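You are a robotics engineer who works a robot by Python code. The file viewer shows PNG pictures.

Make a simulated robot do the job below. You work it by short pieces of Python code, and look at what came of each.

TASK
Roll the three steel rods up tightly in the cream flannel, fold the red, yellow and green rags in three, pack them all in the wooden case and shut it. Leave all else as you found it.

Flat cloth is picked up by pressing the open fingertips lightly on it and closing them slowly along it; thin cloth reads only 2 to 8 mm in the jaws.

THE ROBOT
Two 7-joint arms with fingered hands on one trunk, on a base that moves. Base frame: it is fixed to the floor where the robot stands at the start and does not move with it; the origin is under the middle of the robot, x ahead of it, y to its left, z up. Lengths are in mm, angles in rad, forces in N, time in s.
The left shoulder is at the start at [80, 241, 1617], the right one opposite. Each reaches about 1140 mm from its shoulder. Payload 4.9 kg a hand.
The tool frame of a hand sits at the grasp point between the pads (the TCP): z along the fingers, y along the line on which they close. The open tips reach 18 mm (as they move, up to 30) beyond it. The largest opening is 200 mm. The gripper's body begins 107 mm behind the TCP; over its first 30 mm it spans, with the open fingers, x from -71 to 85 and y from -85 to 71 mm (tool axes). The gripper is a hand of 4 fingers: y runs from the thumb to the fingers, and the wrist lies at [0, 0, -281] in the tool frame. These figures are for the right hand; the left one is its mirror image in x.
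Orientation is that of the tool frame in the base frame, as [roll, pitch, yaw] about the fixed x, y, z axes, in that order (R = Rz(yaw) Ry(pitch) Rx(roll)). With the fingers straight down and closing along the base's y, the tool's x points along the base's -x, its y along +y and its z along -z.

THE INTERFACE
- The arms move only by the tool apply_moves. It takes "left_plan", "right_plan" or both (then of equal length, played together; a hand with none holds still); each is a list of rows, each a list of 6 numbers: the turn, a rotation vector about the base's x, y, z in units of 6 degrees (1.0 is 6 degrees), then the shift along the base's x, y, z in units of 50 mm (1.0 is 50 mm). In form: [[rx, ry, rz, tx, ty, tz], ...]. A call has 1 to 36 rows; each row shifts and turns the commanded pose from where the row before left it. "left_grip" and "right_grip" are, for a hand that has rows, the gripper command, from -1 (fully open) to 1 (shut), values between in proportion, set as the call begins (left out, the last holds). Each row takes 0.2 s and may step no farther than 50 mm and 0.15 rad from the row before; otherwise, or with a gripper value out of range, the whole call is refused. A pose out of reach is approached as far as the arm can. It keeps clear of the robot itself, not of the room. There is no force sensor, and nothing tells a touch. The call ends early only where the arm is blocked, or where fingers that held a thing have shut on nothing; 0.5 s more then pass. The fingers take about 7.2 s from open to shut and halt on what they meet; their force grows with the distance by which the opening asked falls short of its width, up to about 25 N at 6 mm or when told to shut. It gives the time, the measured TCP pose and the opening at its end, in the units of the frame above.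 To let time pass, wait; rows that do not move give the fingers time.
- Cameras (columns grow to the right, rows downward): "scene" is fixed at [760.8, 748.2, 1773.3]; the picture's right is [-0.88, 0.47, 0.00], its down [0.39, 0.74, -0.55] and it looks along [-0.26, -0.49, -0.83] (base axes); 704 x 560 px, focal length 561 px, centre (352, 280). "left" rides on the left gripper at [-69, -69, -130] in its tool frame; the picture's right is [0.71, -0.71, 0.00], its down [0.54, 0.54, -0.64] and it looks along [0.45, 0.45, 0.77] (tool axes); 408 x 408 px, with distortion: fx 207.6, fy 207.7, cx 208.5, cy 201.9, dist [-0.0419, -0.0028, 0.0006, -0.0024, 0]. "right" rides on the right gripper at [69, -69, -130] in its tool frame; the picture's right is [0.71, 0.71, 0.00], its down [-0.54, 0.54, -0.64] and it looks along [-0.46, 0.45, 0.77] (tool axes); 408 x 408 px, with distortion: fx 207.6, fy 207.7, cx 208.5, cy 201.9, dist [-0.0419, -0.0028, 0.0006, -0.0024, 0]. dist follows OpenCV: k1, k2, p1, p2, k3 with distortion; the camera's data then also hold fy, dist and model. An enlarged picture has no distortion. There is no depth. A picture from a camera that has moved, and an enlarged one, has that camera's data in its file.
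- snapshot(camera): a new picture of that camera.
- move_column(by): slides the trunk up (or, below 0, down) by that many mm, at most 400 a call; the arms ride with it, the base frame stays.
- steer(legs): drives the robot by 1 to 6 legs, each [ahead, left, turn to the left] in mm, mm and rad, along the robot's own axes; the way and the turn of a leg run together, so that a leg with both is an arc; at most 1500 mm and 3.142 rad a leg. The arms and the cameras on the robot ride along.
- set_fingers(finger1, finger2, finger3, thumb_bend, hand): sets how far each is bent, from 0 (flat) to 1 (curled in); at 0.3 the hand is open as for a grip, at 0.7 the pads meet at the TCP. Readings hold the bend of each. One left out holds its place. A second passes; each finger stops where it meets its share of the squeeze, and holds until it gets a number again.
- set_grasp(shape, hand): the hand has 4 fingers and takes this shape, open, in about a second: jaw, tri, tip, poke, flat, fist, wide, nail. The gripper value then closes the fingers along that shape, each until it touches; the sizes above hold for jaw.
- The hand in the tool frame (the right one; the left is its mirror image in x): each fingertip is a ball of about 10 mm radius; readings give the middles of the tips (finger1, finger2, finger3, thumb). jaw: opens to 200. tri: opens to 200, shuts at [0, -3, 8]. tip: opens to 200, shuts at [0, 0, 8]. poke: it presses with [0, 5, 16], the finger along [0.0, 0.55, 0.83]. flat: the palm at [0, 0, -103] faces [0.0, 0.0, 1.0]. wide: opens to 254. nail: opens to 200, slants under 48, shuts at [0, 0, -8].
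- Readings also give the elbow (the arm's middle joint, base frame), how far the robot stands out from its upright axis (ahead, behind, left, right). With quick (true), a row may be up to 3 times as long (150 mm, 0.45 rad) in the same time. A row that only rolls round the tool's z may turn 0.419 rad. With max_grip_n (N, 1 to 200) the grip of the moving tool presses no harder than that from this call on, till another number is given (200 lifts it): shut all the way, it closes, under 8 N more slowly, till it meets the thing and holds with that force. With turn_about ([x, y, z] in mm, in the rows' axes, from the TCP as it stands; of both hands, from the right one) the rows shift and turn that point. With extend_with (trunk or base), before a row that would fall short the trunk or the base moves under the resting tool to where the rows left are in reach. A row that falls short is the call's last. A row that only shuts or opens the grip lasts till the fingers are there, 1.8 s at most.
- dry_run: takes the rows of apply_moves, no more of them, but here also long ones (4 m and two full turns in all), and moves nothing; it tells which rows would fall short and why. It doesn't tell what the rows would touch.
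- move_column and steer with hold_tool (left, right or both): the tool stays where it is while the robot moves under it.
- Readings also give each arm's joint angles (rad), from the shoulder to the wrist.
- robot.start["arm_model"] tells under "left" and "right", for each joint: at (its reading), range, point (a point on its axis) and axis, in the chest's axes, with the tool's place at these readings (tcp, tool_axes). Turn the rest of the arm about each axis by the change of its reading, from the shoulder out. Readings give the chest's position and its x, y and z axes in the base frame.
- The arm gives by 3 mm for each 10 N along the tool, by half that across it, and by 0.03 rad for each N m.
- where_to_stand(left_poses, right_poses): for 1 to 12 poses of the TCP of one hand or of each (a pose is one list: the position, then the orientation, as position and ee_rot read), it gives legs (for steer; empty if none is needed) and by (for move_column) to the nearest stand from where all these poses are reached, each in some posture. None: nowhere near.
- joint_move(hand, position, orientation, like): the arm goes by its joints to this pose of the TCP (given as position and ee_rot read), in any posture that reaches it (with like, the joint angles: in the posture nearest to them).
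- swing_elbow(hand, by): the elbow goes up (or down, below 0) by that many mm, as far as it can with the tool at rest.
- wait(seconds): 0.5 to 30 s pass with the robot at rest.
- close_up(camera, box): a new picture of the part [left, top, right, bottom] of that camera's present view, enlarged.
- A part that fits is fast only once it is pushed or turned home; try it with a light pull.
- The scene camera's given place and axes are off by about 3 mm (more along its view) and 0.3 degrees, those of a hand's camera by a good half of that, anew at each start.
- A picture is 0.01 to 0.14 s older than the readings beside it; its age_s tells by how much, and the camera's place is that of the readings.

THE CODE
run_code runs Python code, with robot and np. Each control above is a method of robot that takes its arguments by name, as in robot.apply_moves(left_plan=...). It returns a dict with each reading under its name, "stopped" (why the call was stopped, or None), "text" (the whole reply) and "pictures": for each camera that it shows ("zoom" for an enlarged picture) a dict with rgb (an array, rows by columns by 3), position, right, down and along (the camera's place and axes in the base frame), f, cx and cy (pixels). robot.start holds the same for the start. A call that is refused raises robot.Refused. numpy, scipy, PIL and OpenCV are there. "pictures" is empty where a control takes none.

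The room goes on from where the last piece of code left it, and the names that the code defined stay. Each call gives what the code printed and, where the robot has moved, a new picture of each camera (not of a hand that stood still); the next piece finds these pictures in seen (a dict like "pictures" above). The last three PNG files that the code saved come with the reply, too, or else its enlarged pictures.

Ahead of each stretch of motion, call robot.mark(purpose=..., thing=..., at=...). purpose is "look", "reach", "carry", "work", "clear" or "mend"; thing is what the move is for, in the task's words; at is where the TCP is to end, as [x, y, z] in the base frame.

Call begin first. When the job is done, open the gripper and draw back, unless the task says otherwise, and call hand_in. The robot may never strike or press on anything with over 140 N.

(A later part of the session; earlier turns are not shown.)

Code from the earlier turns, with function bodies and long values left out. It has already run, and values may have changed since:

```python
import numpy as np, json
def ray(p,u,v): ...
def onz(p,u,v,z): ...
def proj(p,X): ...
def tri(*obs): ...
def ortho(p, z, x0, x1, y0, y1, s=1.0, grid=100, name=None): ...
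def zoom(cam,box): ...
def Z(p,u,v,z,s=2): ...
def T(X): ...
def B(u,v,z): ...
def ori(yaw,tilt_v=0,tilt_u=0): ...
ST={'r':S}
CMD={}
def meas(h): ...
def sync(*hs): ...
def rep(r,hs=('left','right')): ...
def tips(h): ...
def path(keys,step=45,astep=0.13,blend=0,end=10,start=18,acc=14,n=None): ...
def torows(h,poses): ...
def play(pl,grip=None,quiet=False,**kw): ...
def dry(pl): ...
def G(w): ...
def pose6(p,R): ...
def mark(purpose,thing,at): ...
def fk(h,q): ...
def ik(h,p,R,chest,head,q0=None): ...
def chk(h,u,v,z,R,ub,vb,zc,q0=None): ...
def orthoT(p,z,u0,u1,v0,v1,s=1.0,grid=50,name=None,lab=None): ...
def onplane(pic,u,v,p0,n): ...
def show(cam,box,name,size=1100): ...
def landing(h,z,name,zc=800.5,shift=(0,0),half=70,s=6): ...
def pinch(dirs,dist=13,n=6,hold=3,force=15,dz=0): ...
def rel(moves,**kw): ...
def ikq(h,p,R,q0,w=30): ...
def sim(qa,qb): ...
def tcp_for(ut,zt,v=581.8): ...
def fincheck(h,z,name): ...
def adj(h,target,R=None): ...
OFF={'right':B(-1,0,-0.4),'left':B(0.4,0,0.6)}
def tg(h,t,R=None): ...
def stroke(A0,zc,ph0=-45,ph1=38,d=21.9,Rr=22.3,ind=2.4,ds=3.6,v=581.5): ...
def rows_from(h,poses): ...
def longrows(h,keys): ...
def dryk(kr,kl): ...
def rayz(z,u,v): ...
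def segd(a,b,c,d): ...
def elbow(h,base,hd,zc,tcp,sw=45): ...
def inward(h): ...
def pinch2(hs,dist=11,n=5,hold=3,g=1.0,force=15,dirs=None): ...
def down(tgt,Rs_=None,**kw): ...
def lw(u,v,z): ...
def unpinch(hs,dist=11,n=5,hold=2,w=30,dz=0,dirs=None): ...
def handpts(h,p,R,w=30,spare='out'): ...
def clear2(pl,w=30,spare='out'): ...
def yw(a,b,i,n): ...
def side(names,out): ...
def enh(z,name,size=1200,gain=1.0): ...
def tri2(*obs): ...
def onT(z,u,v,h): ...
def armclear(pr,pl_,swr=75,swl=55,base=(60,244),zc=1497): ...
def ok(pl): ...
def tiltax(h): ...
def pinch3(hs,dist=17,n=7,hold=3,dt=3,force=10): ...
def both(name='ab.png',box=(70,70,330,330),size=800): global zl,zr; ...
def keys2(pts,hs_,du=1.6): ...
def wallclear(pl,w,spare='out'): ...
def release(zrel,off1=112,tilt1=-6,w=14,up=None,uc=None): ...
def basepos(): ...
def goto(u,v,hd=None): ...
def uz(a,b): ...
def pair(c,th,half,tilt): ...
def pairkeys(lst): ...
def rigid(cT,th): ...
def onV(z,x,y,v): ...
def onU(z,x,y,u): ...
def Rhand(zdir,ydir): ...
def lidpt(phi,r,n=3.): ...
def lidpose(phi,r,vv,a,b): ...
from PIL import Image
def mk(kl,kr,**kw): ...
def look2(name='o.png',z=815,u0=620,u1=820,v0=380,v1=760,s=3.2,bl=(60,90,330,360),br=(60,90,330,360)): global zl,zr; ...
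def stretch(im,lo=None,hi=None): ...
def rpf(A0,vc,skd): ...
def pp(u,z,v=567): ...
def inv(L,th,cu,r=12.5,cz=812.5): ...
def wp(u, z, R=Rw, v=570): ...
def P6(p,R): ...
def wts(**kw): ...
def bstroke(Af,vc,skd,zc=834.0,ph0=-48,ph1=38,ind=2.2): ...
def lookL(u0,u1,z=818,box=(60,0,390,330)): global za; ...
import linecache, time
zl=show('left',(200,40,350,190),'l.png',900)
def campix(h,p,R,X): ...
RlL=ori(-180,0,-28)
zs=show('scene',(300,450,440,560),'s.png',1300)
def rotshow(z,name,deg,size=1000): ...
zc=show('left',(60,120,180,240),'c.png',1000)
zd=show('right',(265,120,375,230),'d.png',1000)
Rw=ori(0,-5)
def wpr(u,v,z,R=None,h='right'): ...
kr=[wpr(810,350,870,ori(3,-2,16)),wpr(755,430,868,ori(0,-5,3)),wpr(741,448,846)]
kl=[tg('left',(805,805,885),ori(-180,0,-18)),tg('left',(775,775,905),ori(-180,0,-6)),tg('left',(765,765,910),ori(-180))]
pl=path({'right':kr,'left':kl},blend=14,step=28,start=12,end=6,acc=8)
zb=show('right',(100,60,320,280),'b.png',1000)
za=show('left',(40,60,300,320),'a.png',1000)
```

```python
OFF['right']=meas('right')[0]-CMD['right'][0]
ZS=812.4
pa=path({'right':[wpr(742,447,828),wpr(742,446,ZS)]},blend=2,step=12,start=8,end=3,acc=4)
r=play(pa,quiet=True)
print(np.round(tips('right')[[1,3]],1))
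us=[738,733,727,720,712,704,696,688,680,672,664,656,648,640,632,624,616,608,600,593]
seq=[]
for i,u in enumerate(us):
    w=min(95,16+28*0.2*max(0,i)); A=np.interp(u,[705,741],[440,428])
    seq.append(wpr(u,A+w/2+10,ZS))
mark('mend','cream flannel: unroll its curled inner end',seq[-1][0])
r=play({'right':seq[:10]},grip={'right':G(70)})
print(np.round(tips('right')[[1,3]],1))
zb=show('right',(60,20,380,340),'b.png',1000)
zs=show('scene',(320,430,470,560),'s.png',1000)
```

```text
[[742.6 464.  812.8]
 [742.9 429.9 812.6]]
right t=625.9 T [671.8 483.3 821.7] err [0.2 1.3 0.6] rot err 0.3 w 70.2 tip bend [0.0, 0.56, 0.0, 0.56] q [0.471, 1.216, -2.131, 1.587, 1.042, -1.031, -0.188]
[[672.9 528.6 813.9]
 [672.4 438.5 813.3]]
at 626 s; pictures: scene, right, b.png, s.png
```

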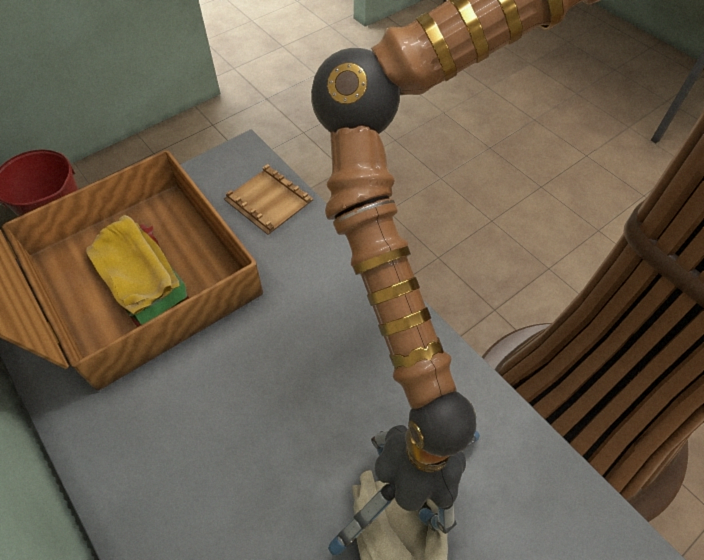

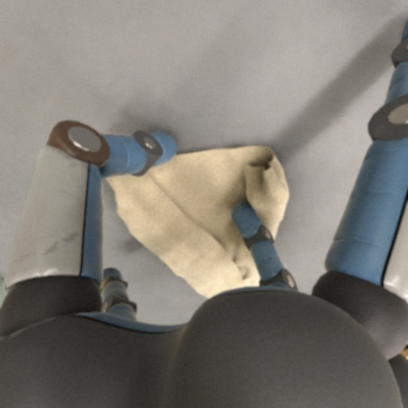

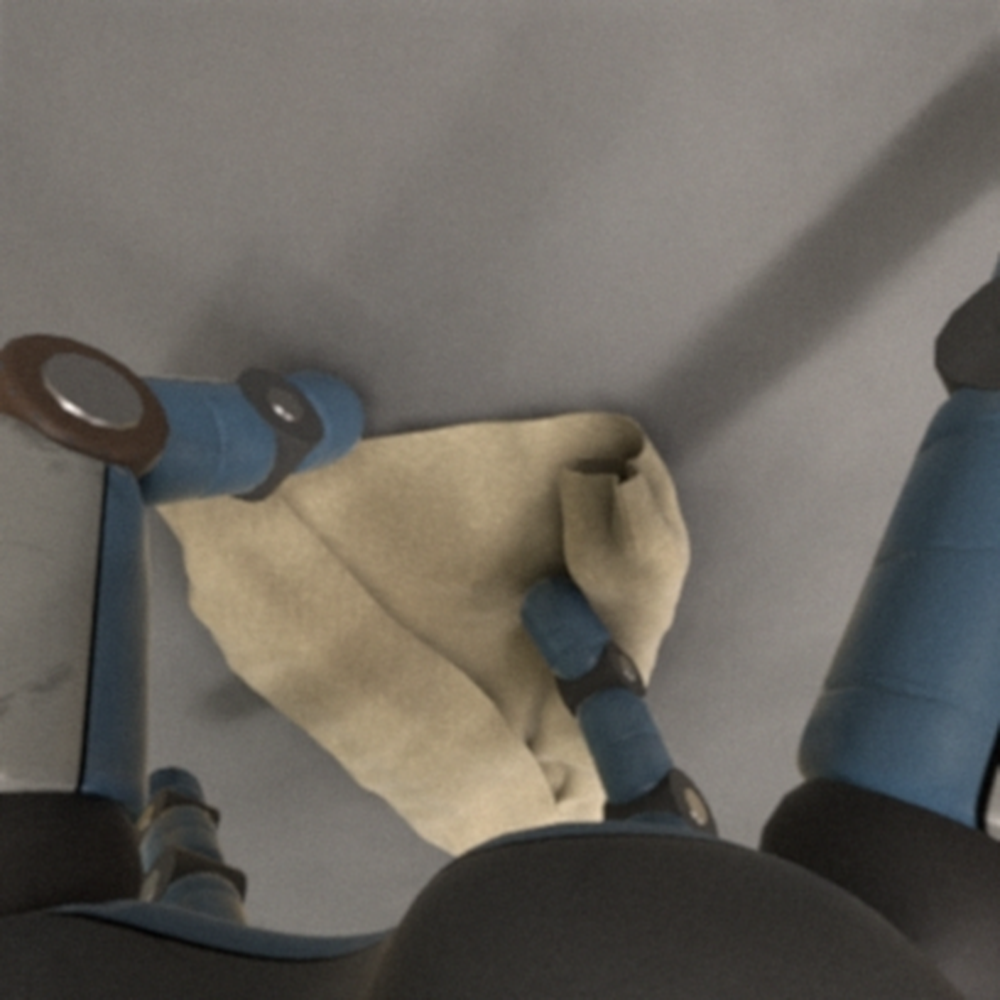

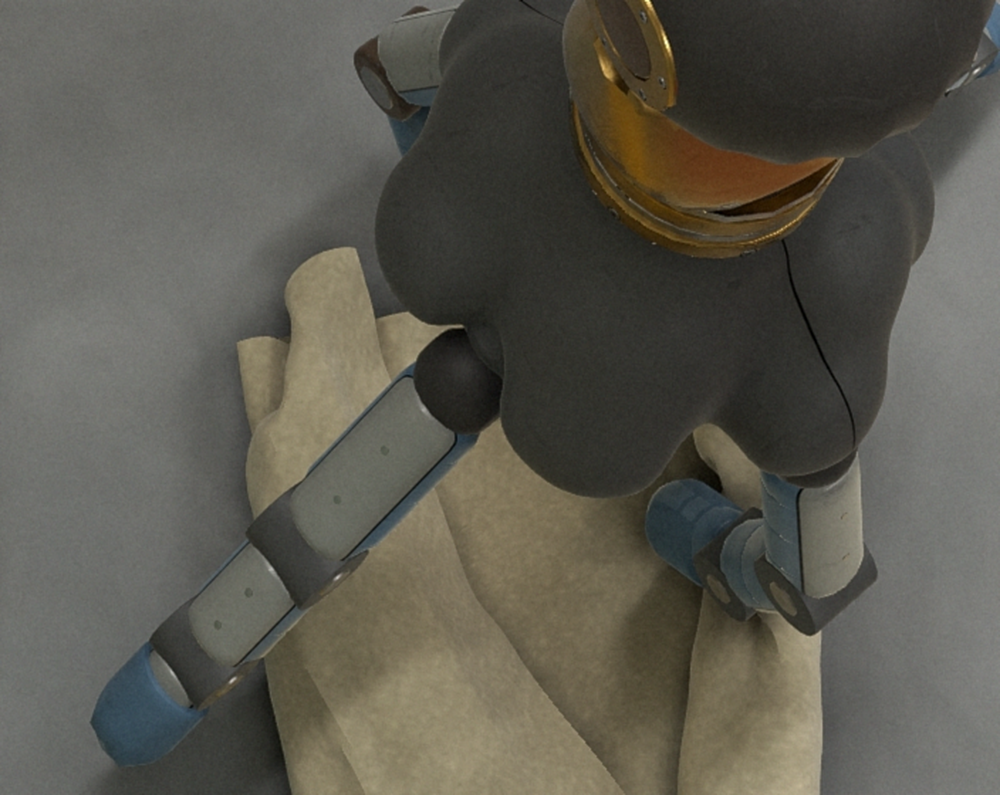

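```python
za=show('left',(40,100,260,320),'a.png',1000)
a=orthoT(zb,810,620,850,400,720,s=3.6,grid=20); b=orthoT(za,815,620,850,400,720,s=3.6,grid=20); c=orthoT(zs,812,620,850,400,720,s=3.6,grid=20)
im=Image.new('RGB',(a.size[0],a.size[1]*2));im.paste(a,(0,0));im.paste(b,(0,a.size[1]));im.save('o.png'); c.save('c.png')
```

```text
at 626 s; pictures: a.png, o.png, c.png
```

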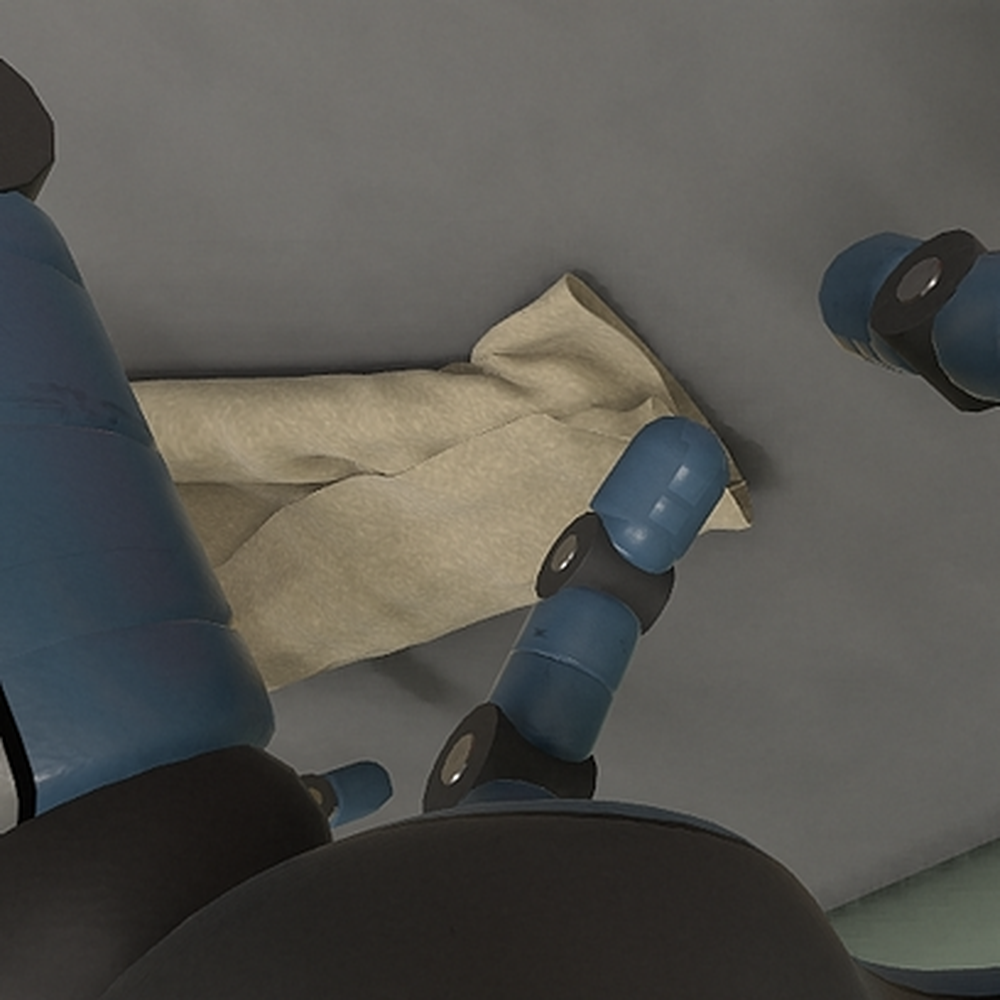

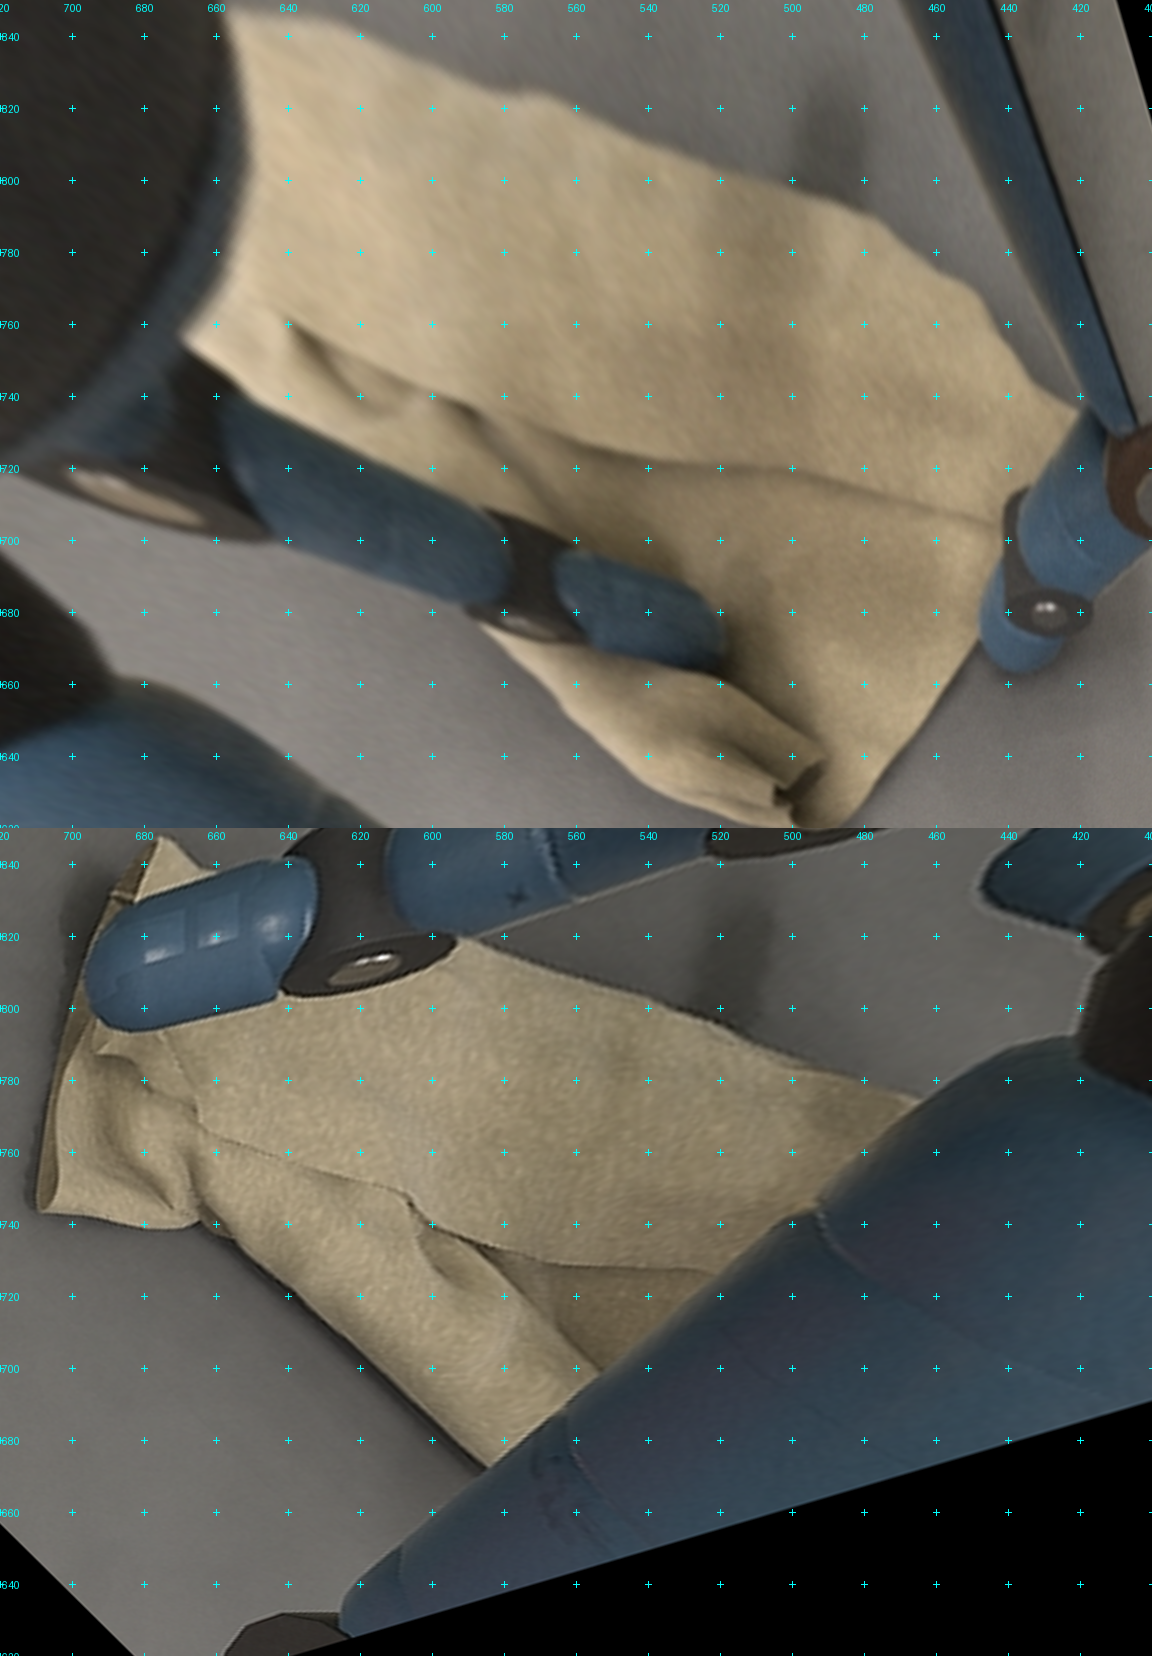

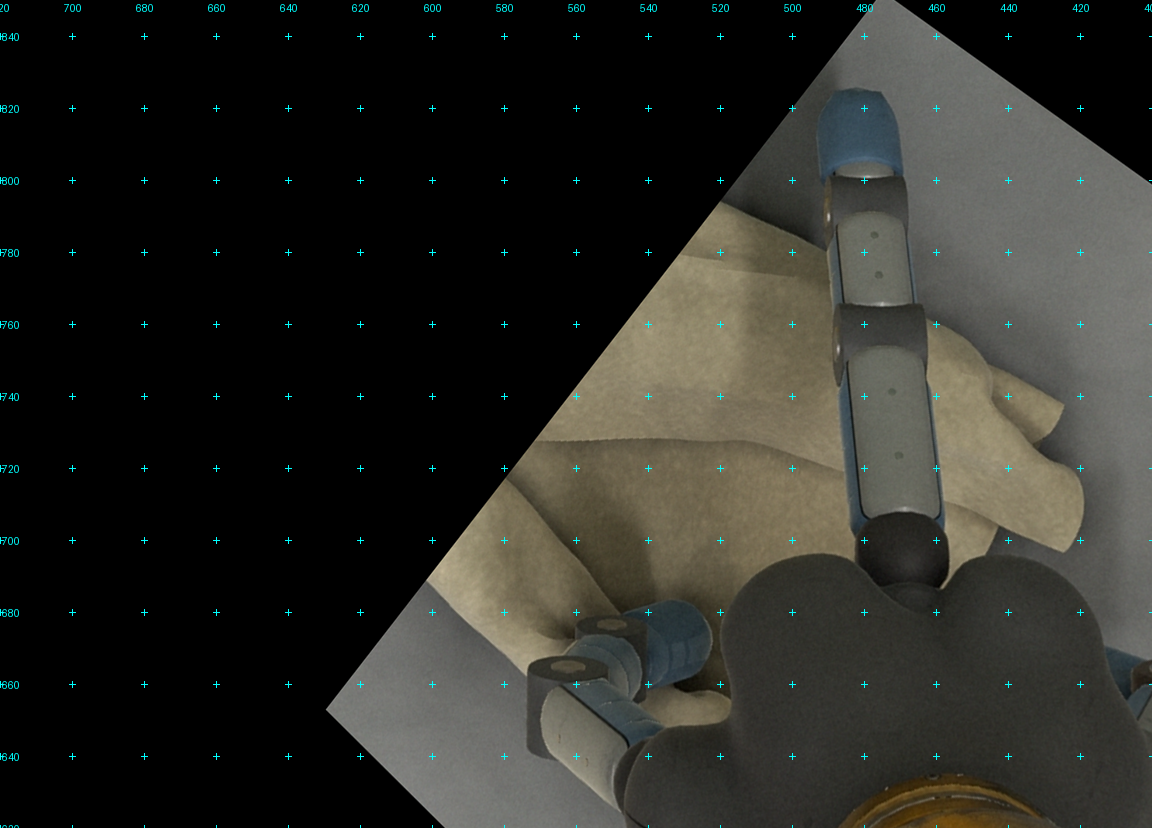

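```python
zb=show('right',(225,135,300,210),'b.png',1000)
za=show('left',(90,150,210,240),'a.png',1200)
print(ST['r']['right_fingertips'])
```

```text
[[146.5, -0.5, -13.3], [-0.3, 45.3, 8.0], [-145.1, 0.5, -13.0], [0.1, -44.8, 8.3]]
at 626 s; pictures: b.png, a.png
```

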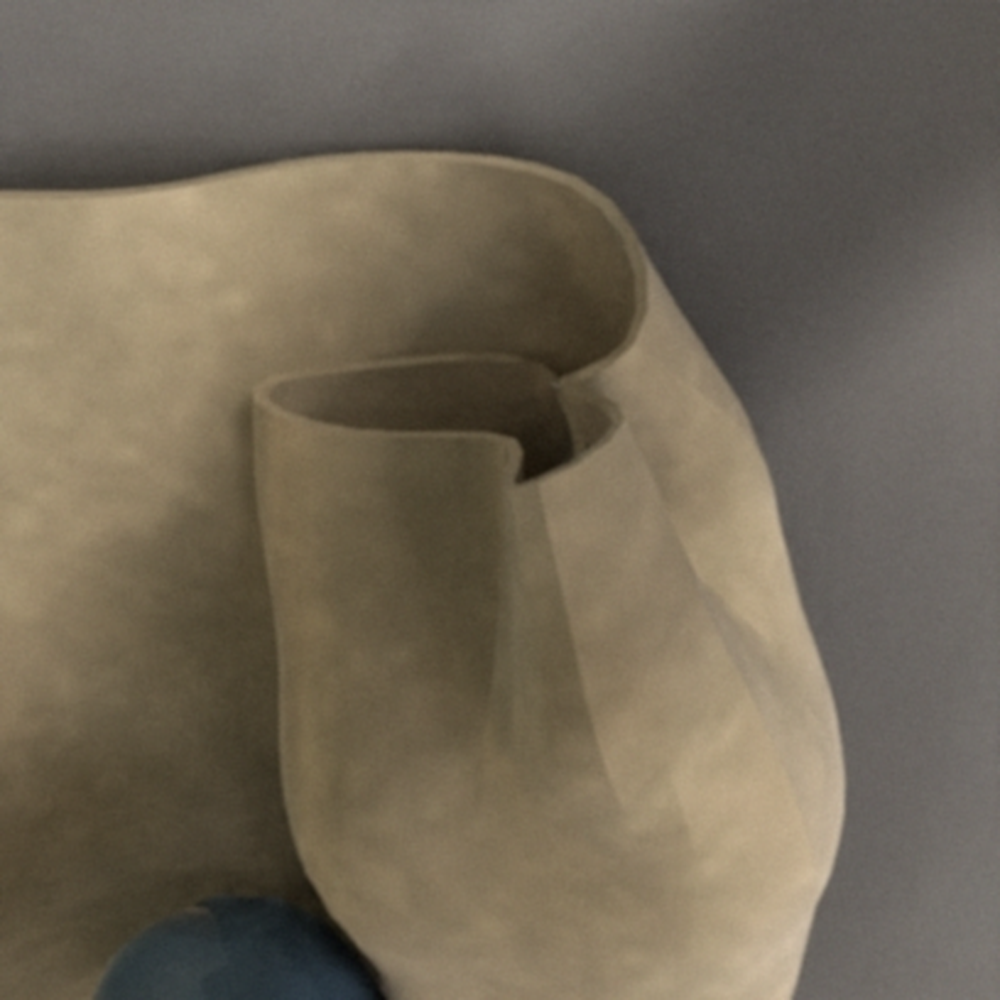

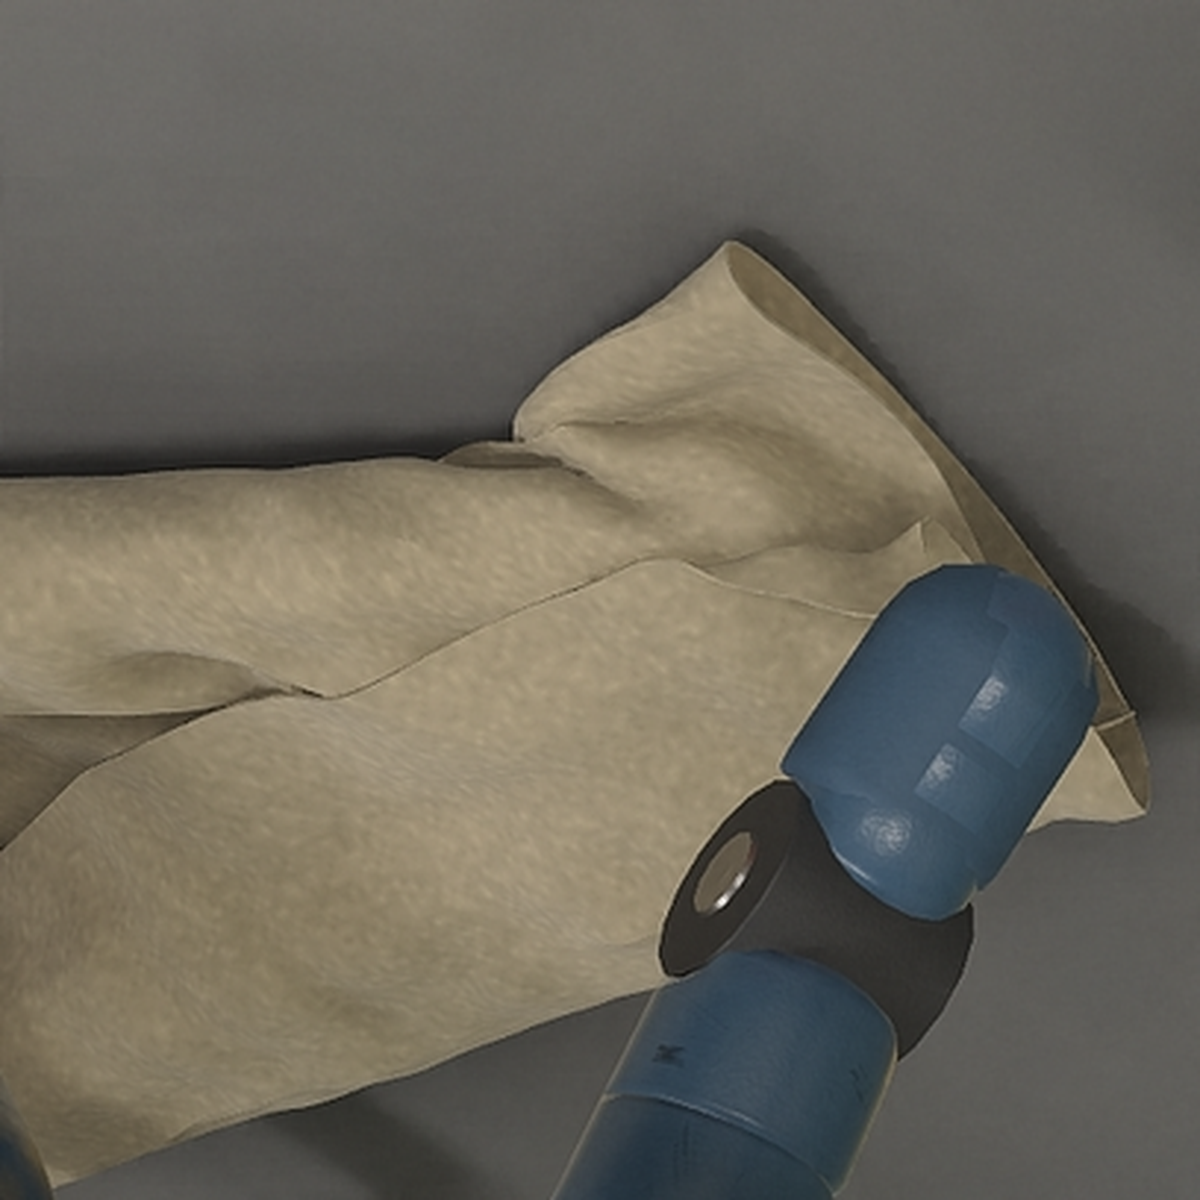

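```python
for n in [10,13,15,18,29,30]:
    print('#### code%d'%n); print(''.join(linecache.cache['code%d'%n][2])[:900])
kr=[wpr(676,479,826),wpr(680,465,868),tg('right',(700,380,905),ori(12)),tg('right',(715,320,915),ori(25))]
Rk=ori(-224)
kl=[tg('left',(765,765,910),ori(-183)),tg('left',(760,750,908),ori(-192)),tg('left',(735,670,900),ori(-212)),tg('left',(722,592,888),Rk)]
pl=path({'right':kr,'left':kl},blend=10,step=30,start=8,end=8,acc=8)
print(len(pl['right']),ok(pl),clear2(pl,100))
```

```text
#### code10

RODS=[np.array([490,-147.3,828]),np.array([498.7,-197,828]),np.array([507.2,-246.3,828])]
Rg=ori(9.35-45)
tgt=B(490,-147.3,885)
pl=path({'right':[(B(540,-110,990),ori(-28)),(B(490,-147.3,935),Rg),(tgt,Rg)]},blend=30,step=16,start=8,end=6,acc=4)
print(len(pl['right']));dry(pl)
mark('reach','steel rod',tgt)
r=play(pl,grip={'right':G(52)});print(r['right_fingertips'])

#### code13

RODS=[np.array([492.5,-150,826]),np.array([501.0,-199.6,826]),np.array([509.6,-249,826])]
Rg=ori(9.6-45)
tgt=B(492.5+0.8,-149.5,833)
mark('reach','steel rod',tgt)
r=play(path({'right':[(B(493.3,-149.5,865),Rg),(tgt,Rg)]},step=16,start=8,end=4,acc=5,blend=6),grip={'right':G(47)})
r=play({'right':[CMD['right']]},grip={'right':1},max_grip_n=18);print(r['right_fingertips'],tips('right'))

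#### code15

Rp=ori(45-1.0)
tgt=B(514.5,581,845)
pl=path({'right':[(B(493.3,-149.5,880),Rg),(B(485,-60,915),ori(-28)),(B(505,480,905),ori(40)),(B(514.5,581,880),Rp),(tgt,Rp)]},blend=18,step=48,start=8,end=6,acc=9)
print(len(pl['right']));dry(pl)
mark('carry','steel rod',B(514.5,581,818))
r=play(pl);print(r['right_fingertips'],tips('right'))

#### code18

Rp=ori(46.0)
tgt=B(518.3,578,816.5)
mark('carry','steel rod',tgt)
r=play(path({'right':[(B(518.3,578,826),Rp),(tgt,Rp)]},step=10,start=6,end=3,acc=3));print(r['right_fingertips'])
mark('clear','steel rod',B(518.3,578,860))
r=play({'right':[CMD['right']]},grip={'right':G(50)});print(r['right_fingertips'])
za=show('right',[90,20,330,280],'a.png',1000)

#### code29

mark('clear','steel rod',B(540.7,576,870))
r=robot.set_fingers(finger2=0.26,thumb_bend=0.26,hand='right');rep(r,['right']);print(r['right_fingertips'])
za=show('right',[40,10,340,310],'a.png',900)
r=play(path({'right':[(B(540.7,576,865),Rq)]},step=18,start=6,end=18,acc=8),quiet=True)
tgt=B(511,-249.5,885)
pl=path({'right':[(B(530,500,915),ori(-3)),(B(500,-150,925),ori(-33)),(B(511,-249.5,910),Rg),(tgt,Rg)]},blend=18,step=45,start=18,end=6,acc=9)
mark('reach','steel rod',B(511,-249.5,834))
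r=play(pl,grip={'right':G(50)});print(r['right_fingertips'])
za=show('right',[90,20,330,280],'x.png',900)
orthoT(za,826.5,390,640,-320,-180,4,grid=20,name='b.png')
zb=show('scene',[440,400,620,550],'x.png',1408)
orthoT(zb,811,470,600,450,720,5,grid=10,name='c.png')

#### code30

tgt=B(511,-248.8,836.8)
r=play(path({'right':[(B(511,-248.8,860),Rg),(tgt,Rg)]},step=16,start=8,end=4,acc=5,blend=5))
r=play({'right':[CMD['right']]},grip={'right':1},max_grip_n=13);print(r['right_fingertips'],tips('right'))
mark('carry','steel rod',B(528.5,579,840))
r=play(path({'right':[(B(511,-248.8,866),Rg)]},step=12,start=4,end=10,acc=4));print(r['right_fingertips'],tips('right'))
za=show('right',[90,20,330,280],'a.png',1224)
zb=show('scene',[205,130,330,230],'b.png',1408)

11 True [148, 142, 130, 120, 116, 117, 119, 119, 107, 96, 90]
at 626 s; pictures: scene
```

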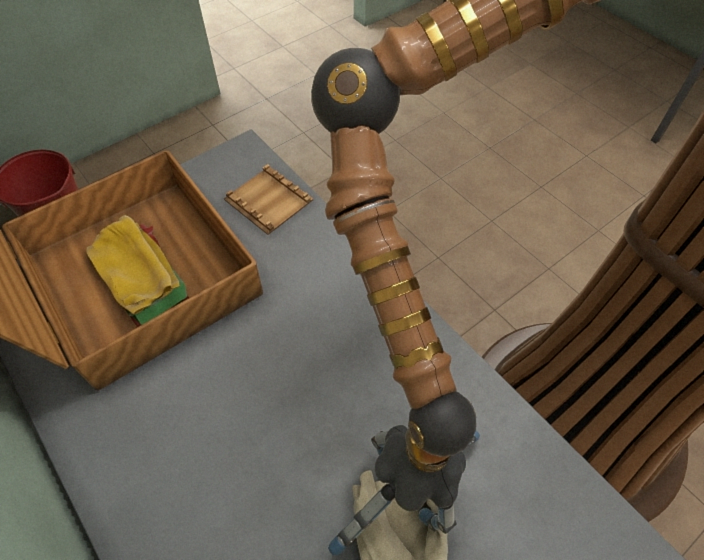

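```python
mark('mend','steel rod wound by itself in the flannel',pl['left'][-1][0])
r=play(pl,grip={'left':G(90),'right':G(34)})
za=show('left',(40,10,400,370),'a.png',1000)
stretch(orthoT(za,813,590,860,410,730,s=4,grid=20)).save('b.png')
zb=show('right',(170,130,350,310),'c.png',1000)
```

```text
right t=629.3 T [715.2 320.5 915.1] err [-0.1  1.7 -0.5] rot err 0.2 w 34.0 tip bend [0.0, 0.63, 0.0, 0.63] q [0.716, 1.442, -2.131, 1.649, 1.365, -1.023, -0.986]
left t=629.3 T [721.9 591.3 887.6] err [-0.1 -0.3 -1.1] rot err 0.4 w 89.5 tip bend [0.0, 0.52, 0.0, 0.52] q [0.363, 1.37, -2.101, 1.48, 1.382, -1.03, -1.103]
at 629 s; pictures: scene, right, left, a.png, b.png, c.png
```

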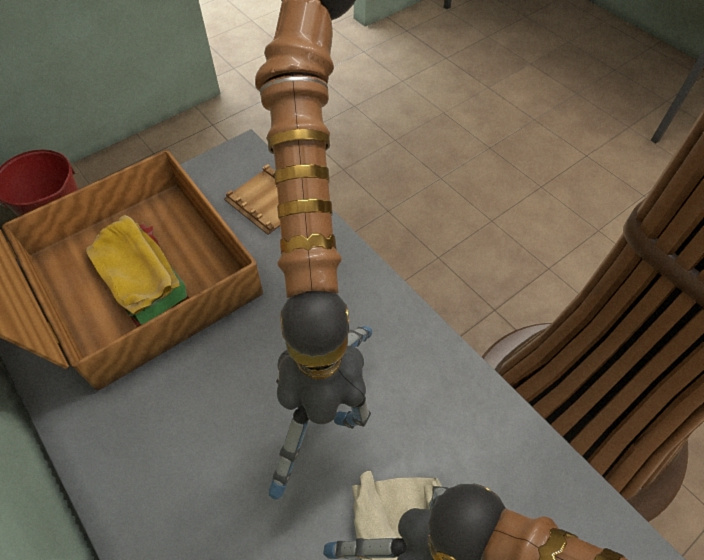

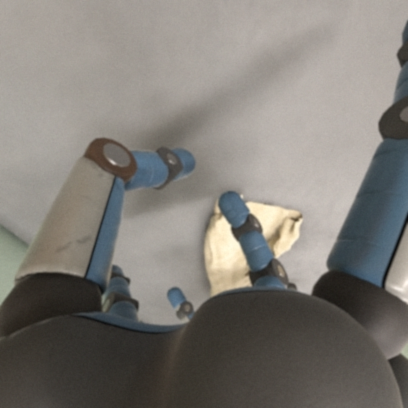

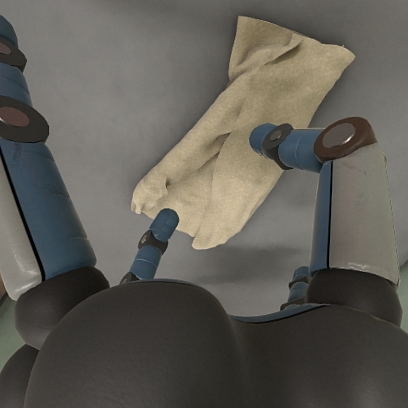

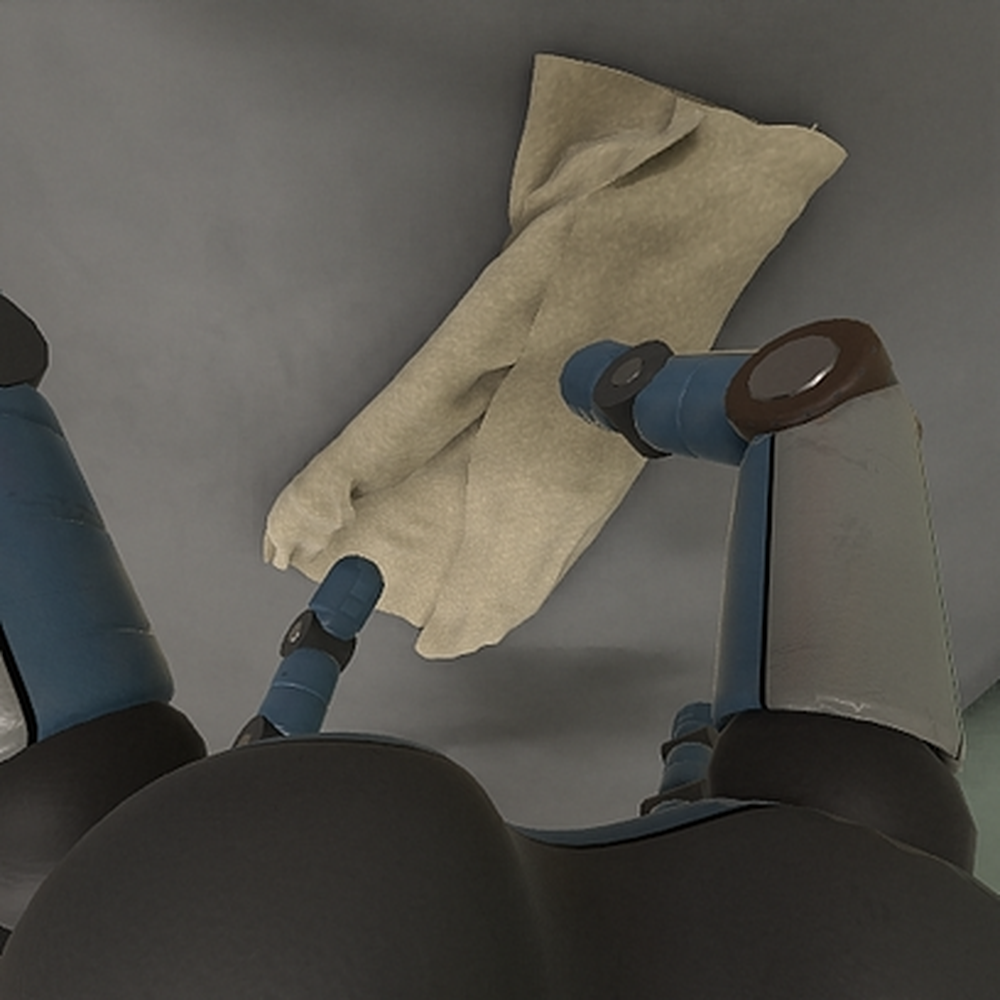

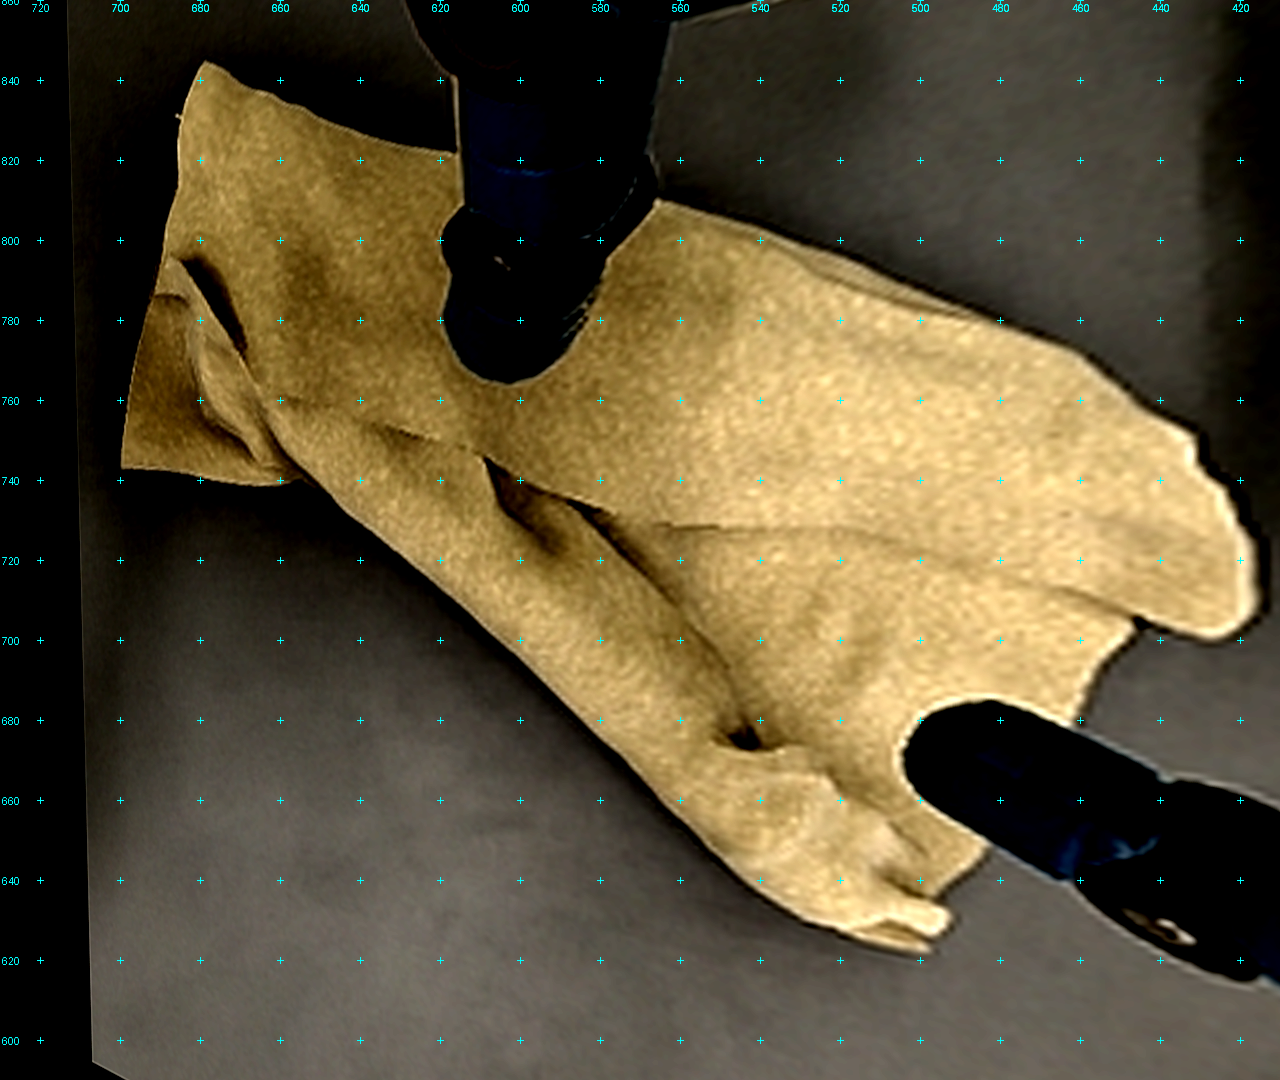

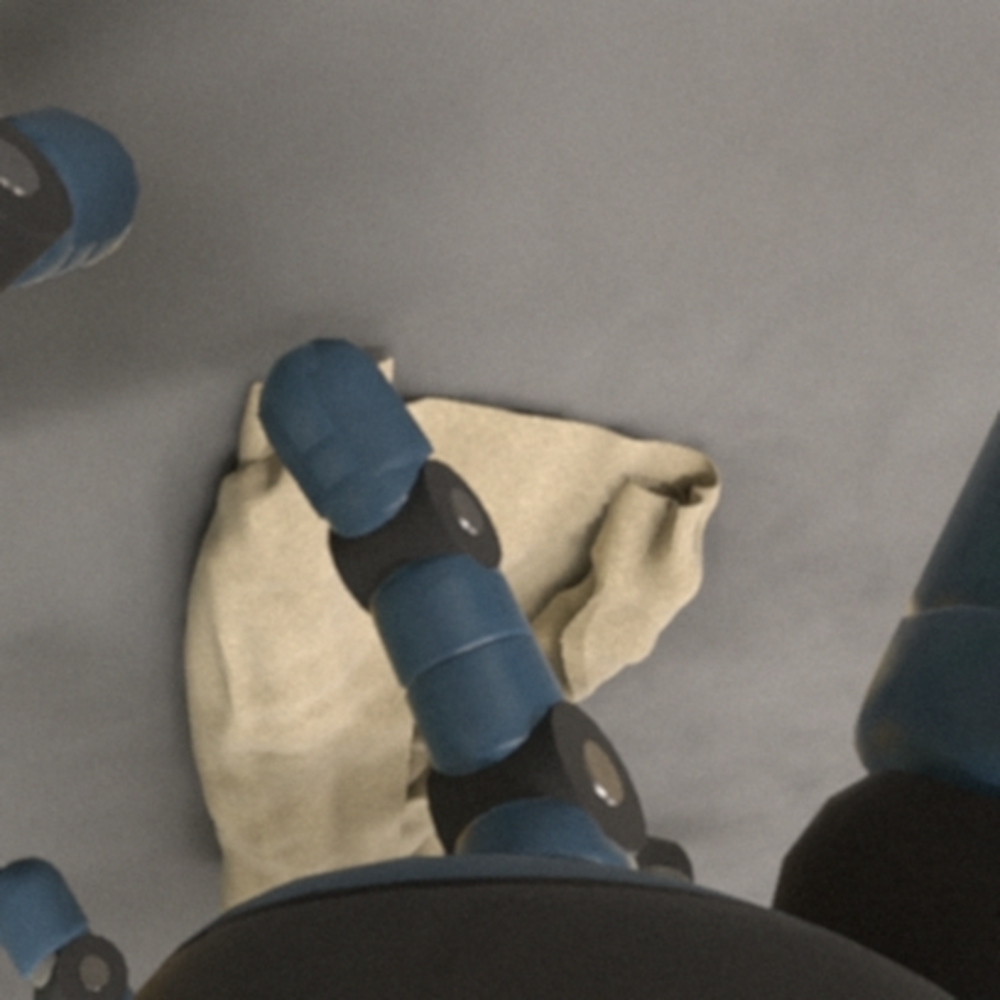

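```python
OFF['left']=meas('left')[0]-CMD['left'][0]
def sstroke(c,ang,ph0=-40,ph1=55,zc=834.0,ind=2.2,Rr=22.3,ds=3.6):
    """fingertip track (u,v,z of tip centres) that rolls one rod, axis through c at ang deg, toward the robot"""
    a=np.radians(ang); n=np.array([-np.cos(a),np.sin(a)]); x=Rr*np.radians(ph1-ph0); m=int(np.ceil(x/ds)); out=[]
    for ph in np.linspace(ph0,ph1,m+1):
        p=np.radians(ph); s=Rr*np.radians(ph-ph0)+Rr*np.sin(p)
        out.append((s,zc-Rr*(1-np.cos(p))-ind))
    f=lambda s,z:(c[0]+n[0]*s,c[1]+n[1]*s,z+8.2)
    return out,x,f
ang=43.; c0=np.array([706,590.5])-10*np.array([np.sin(np.radians(ang)),np.cos(np.radians(ang))])
pts,adv,f=sstroke(c0,ang,ph0=-38,ph1=52); Rk=ori(-180-ang)
(s0,z0),(s1,z1)=pts[0],pts[-1]
seq=[(s0-4,868),(s0-1,856),(s0,z0+17),(s0-.5,z0+9),(s0-1,z0+3)]+pts+[(s1+1,z1+6),(s1-1,z1+17),(s1-10,z1+33),(s1-22,z1+43)]
pl={'left':[tg('left',f(s,z),Rk) for s,z in seq]}
print(adv,len(seq),ok(pl),min(clear2(pl,60)),np.round(f(*seq[0])),np.round(f(*seq[-1])))
mark('mend','steel rod: roll it out of its winding',pl['left'][-1][0])
r=play(pl,grip={'left':G(62)})
za=show('left',(40,0,400,360),'a.png',1000)
stretch(orthoT(za,813,570,860,410,740,s=3.8,grid=20)).save('b.png')
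```

```text
35.02875808752619 20 True 79 [712. 571. 876.] [677. 604. 874.]
left t=633.9 T [676.8 603.6 874.8] err [-0.  -0.8 -0.7] rot err 0.2 w 64.0 tip bend [0.0, 0.58, 0.0, 0.57] q [0.412, 1.367, -2.149, 1.602, 1.306, -1.012, -0.986]
at 634 s; pictures: scene, left, a.png, b.png
```

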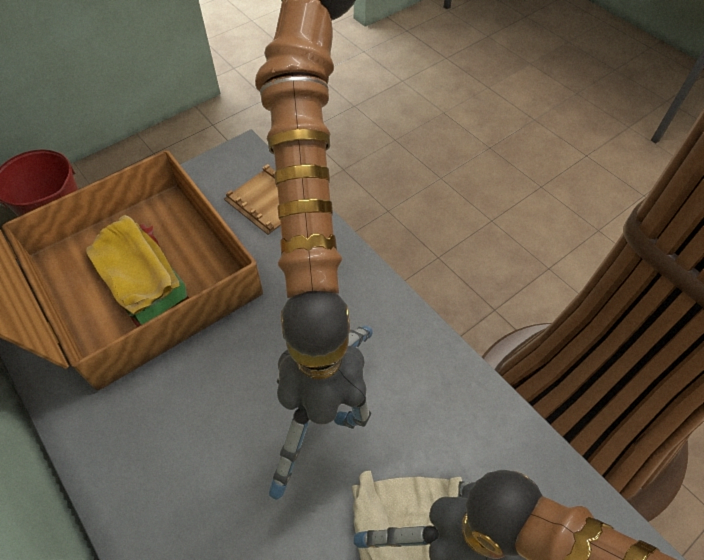

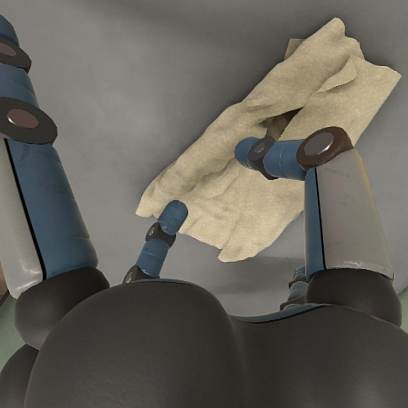

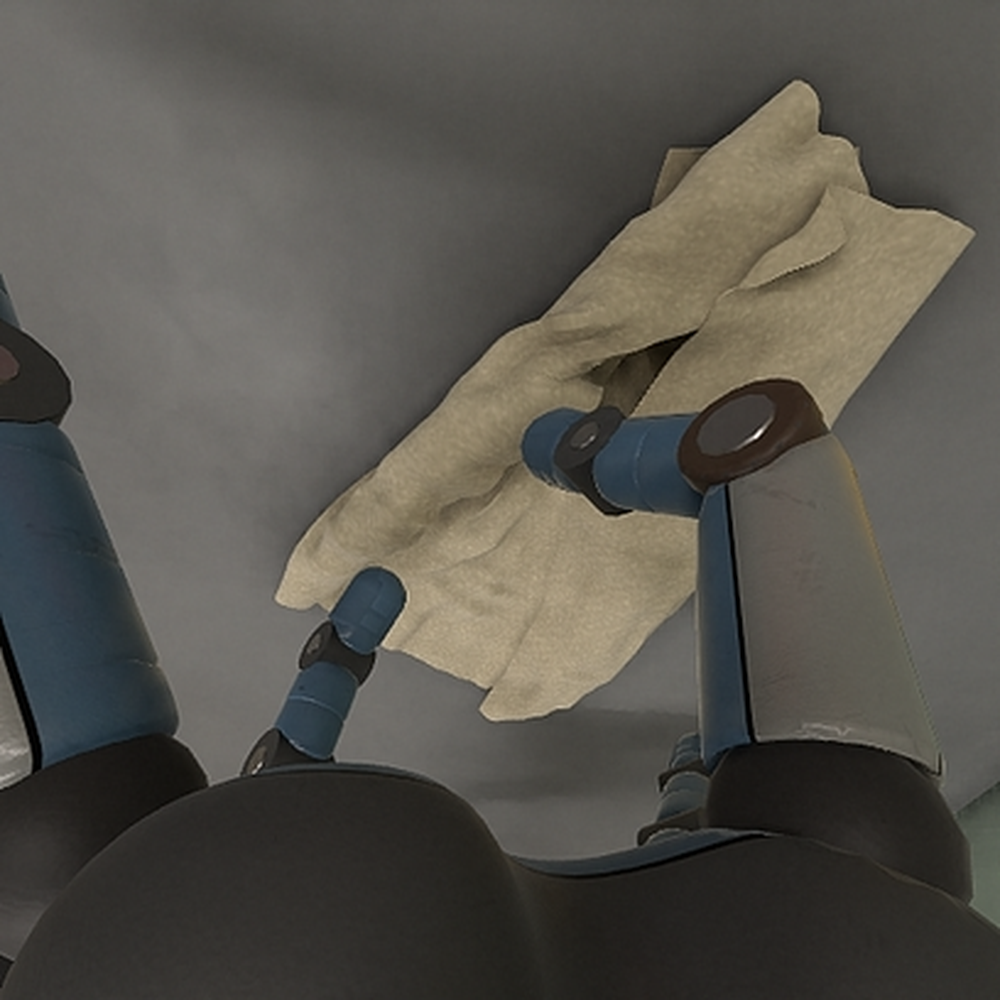

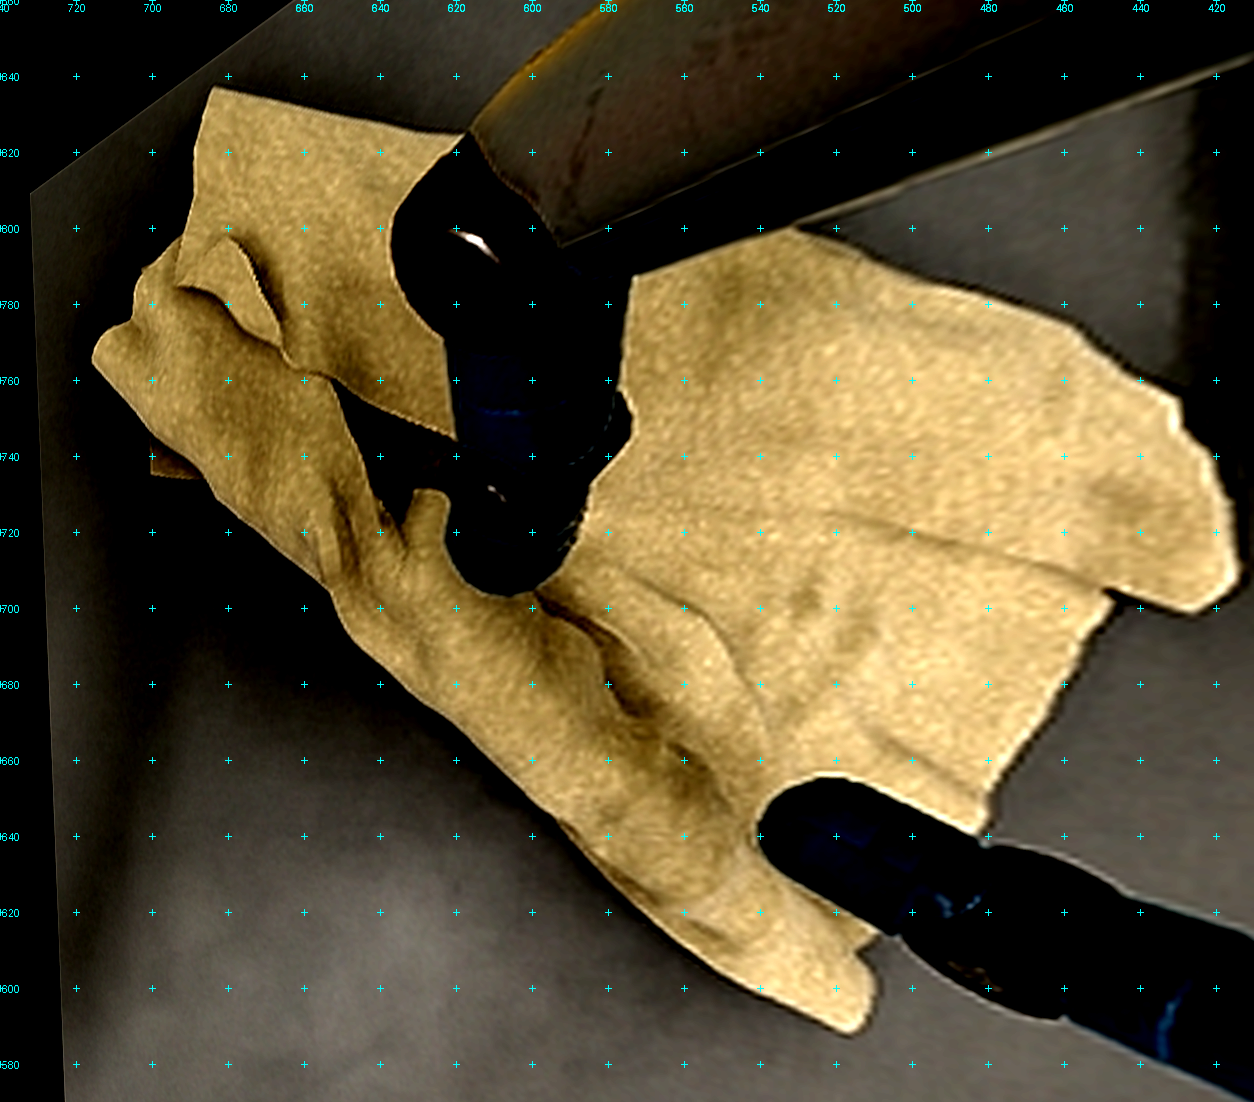

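```python
zq=show('left',(225,5,385,165),'a.png',1100)
zb=show('right',(220,170,320,290),'c.png',1000)
zs=show('scene',(340,450,490,560),'s.png',1100)
```

```text
at 634 s; pictures: a.png, c.png, s.png
```

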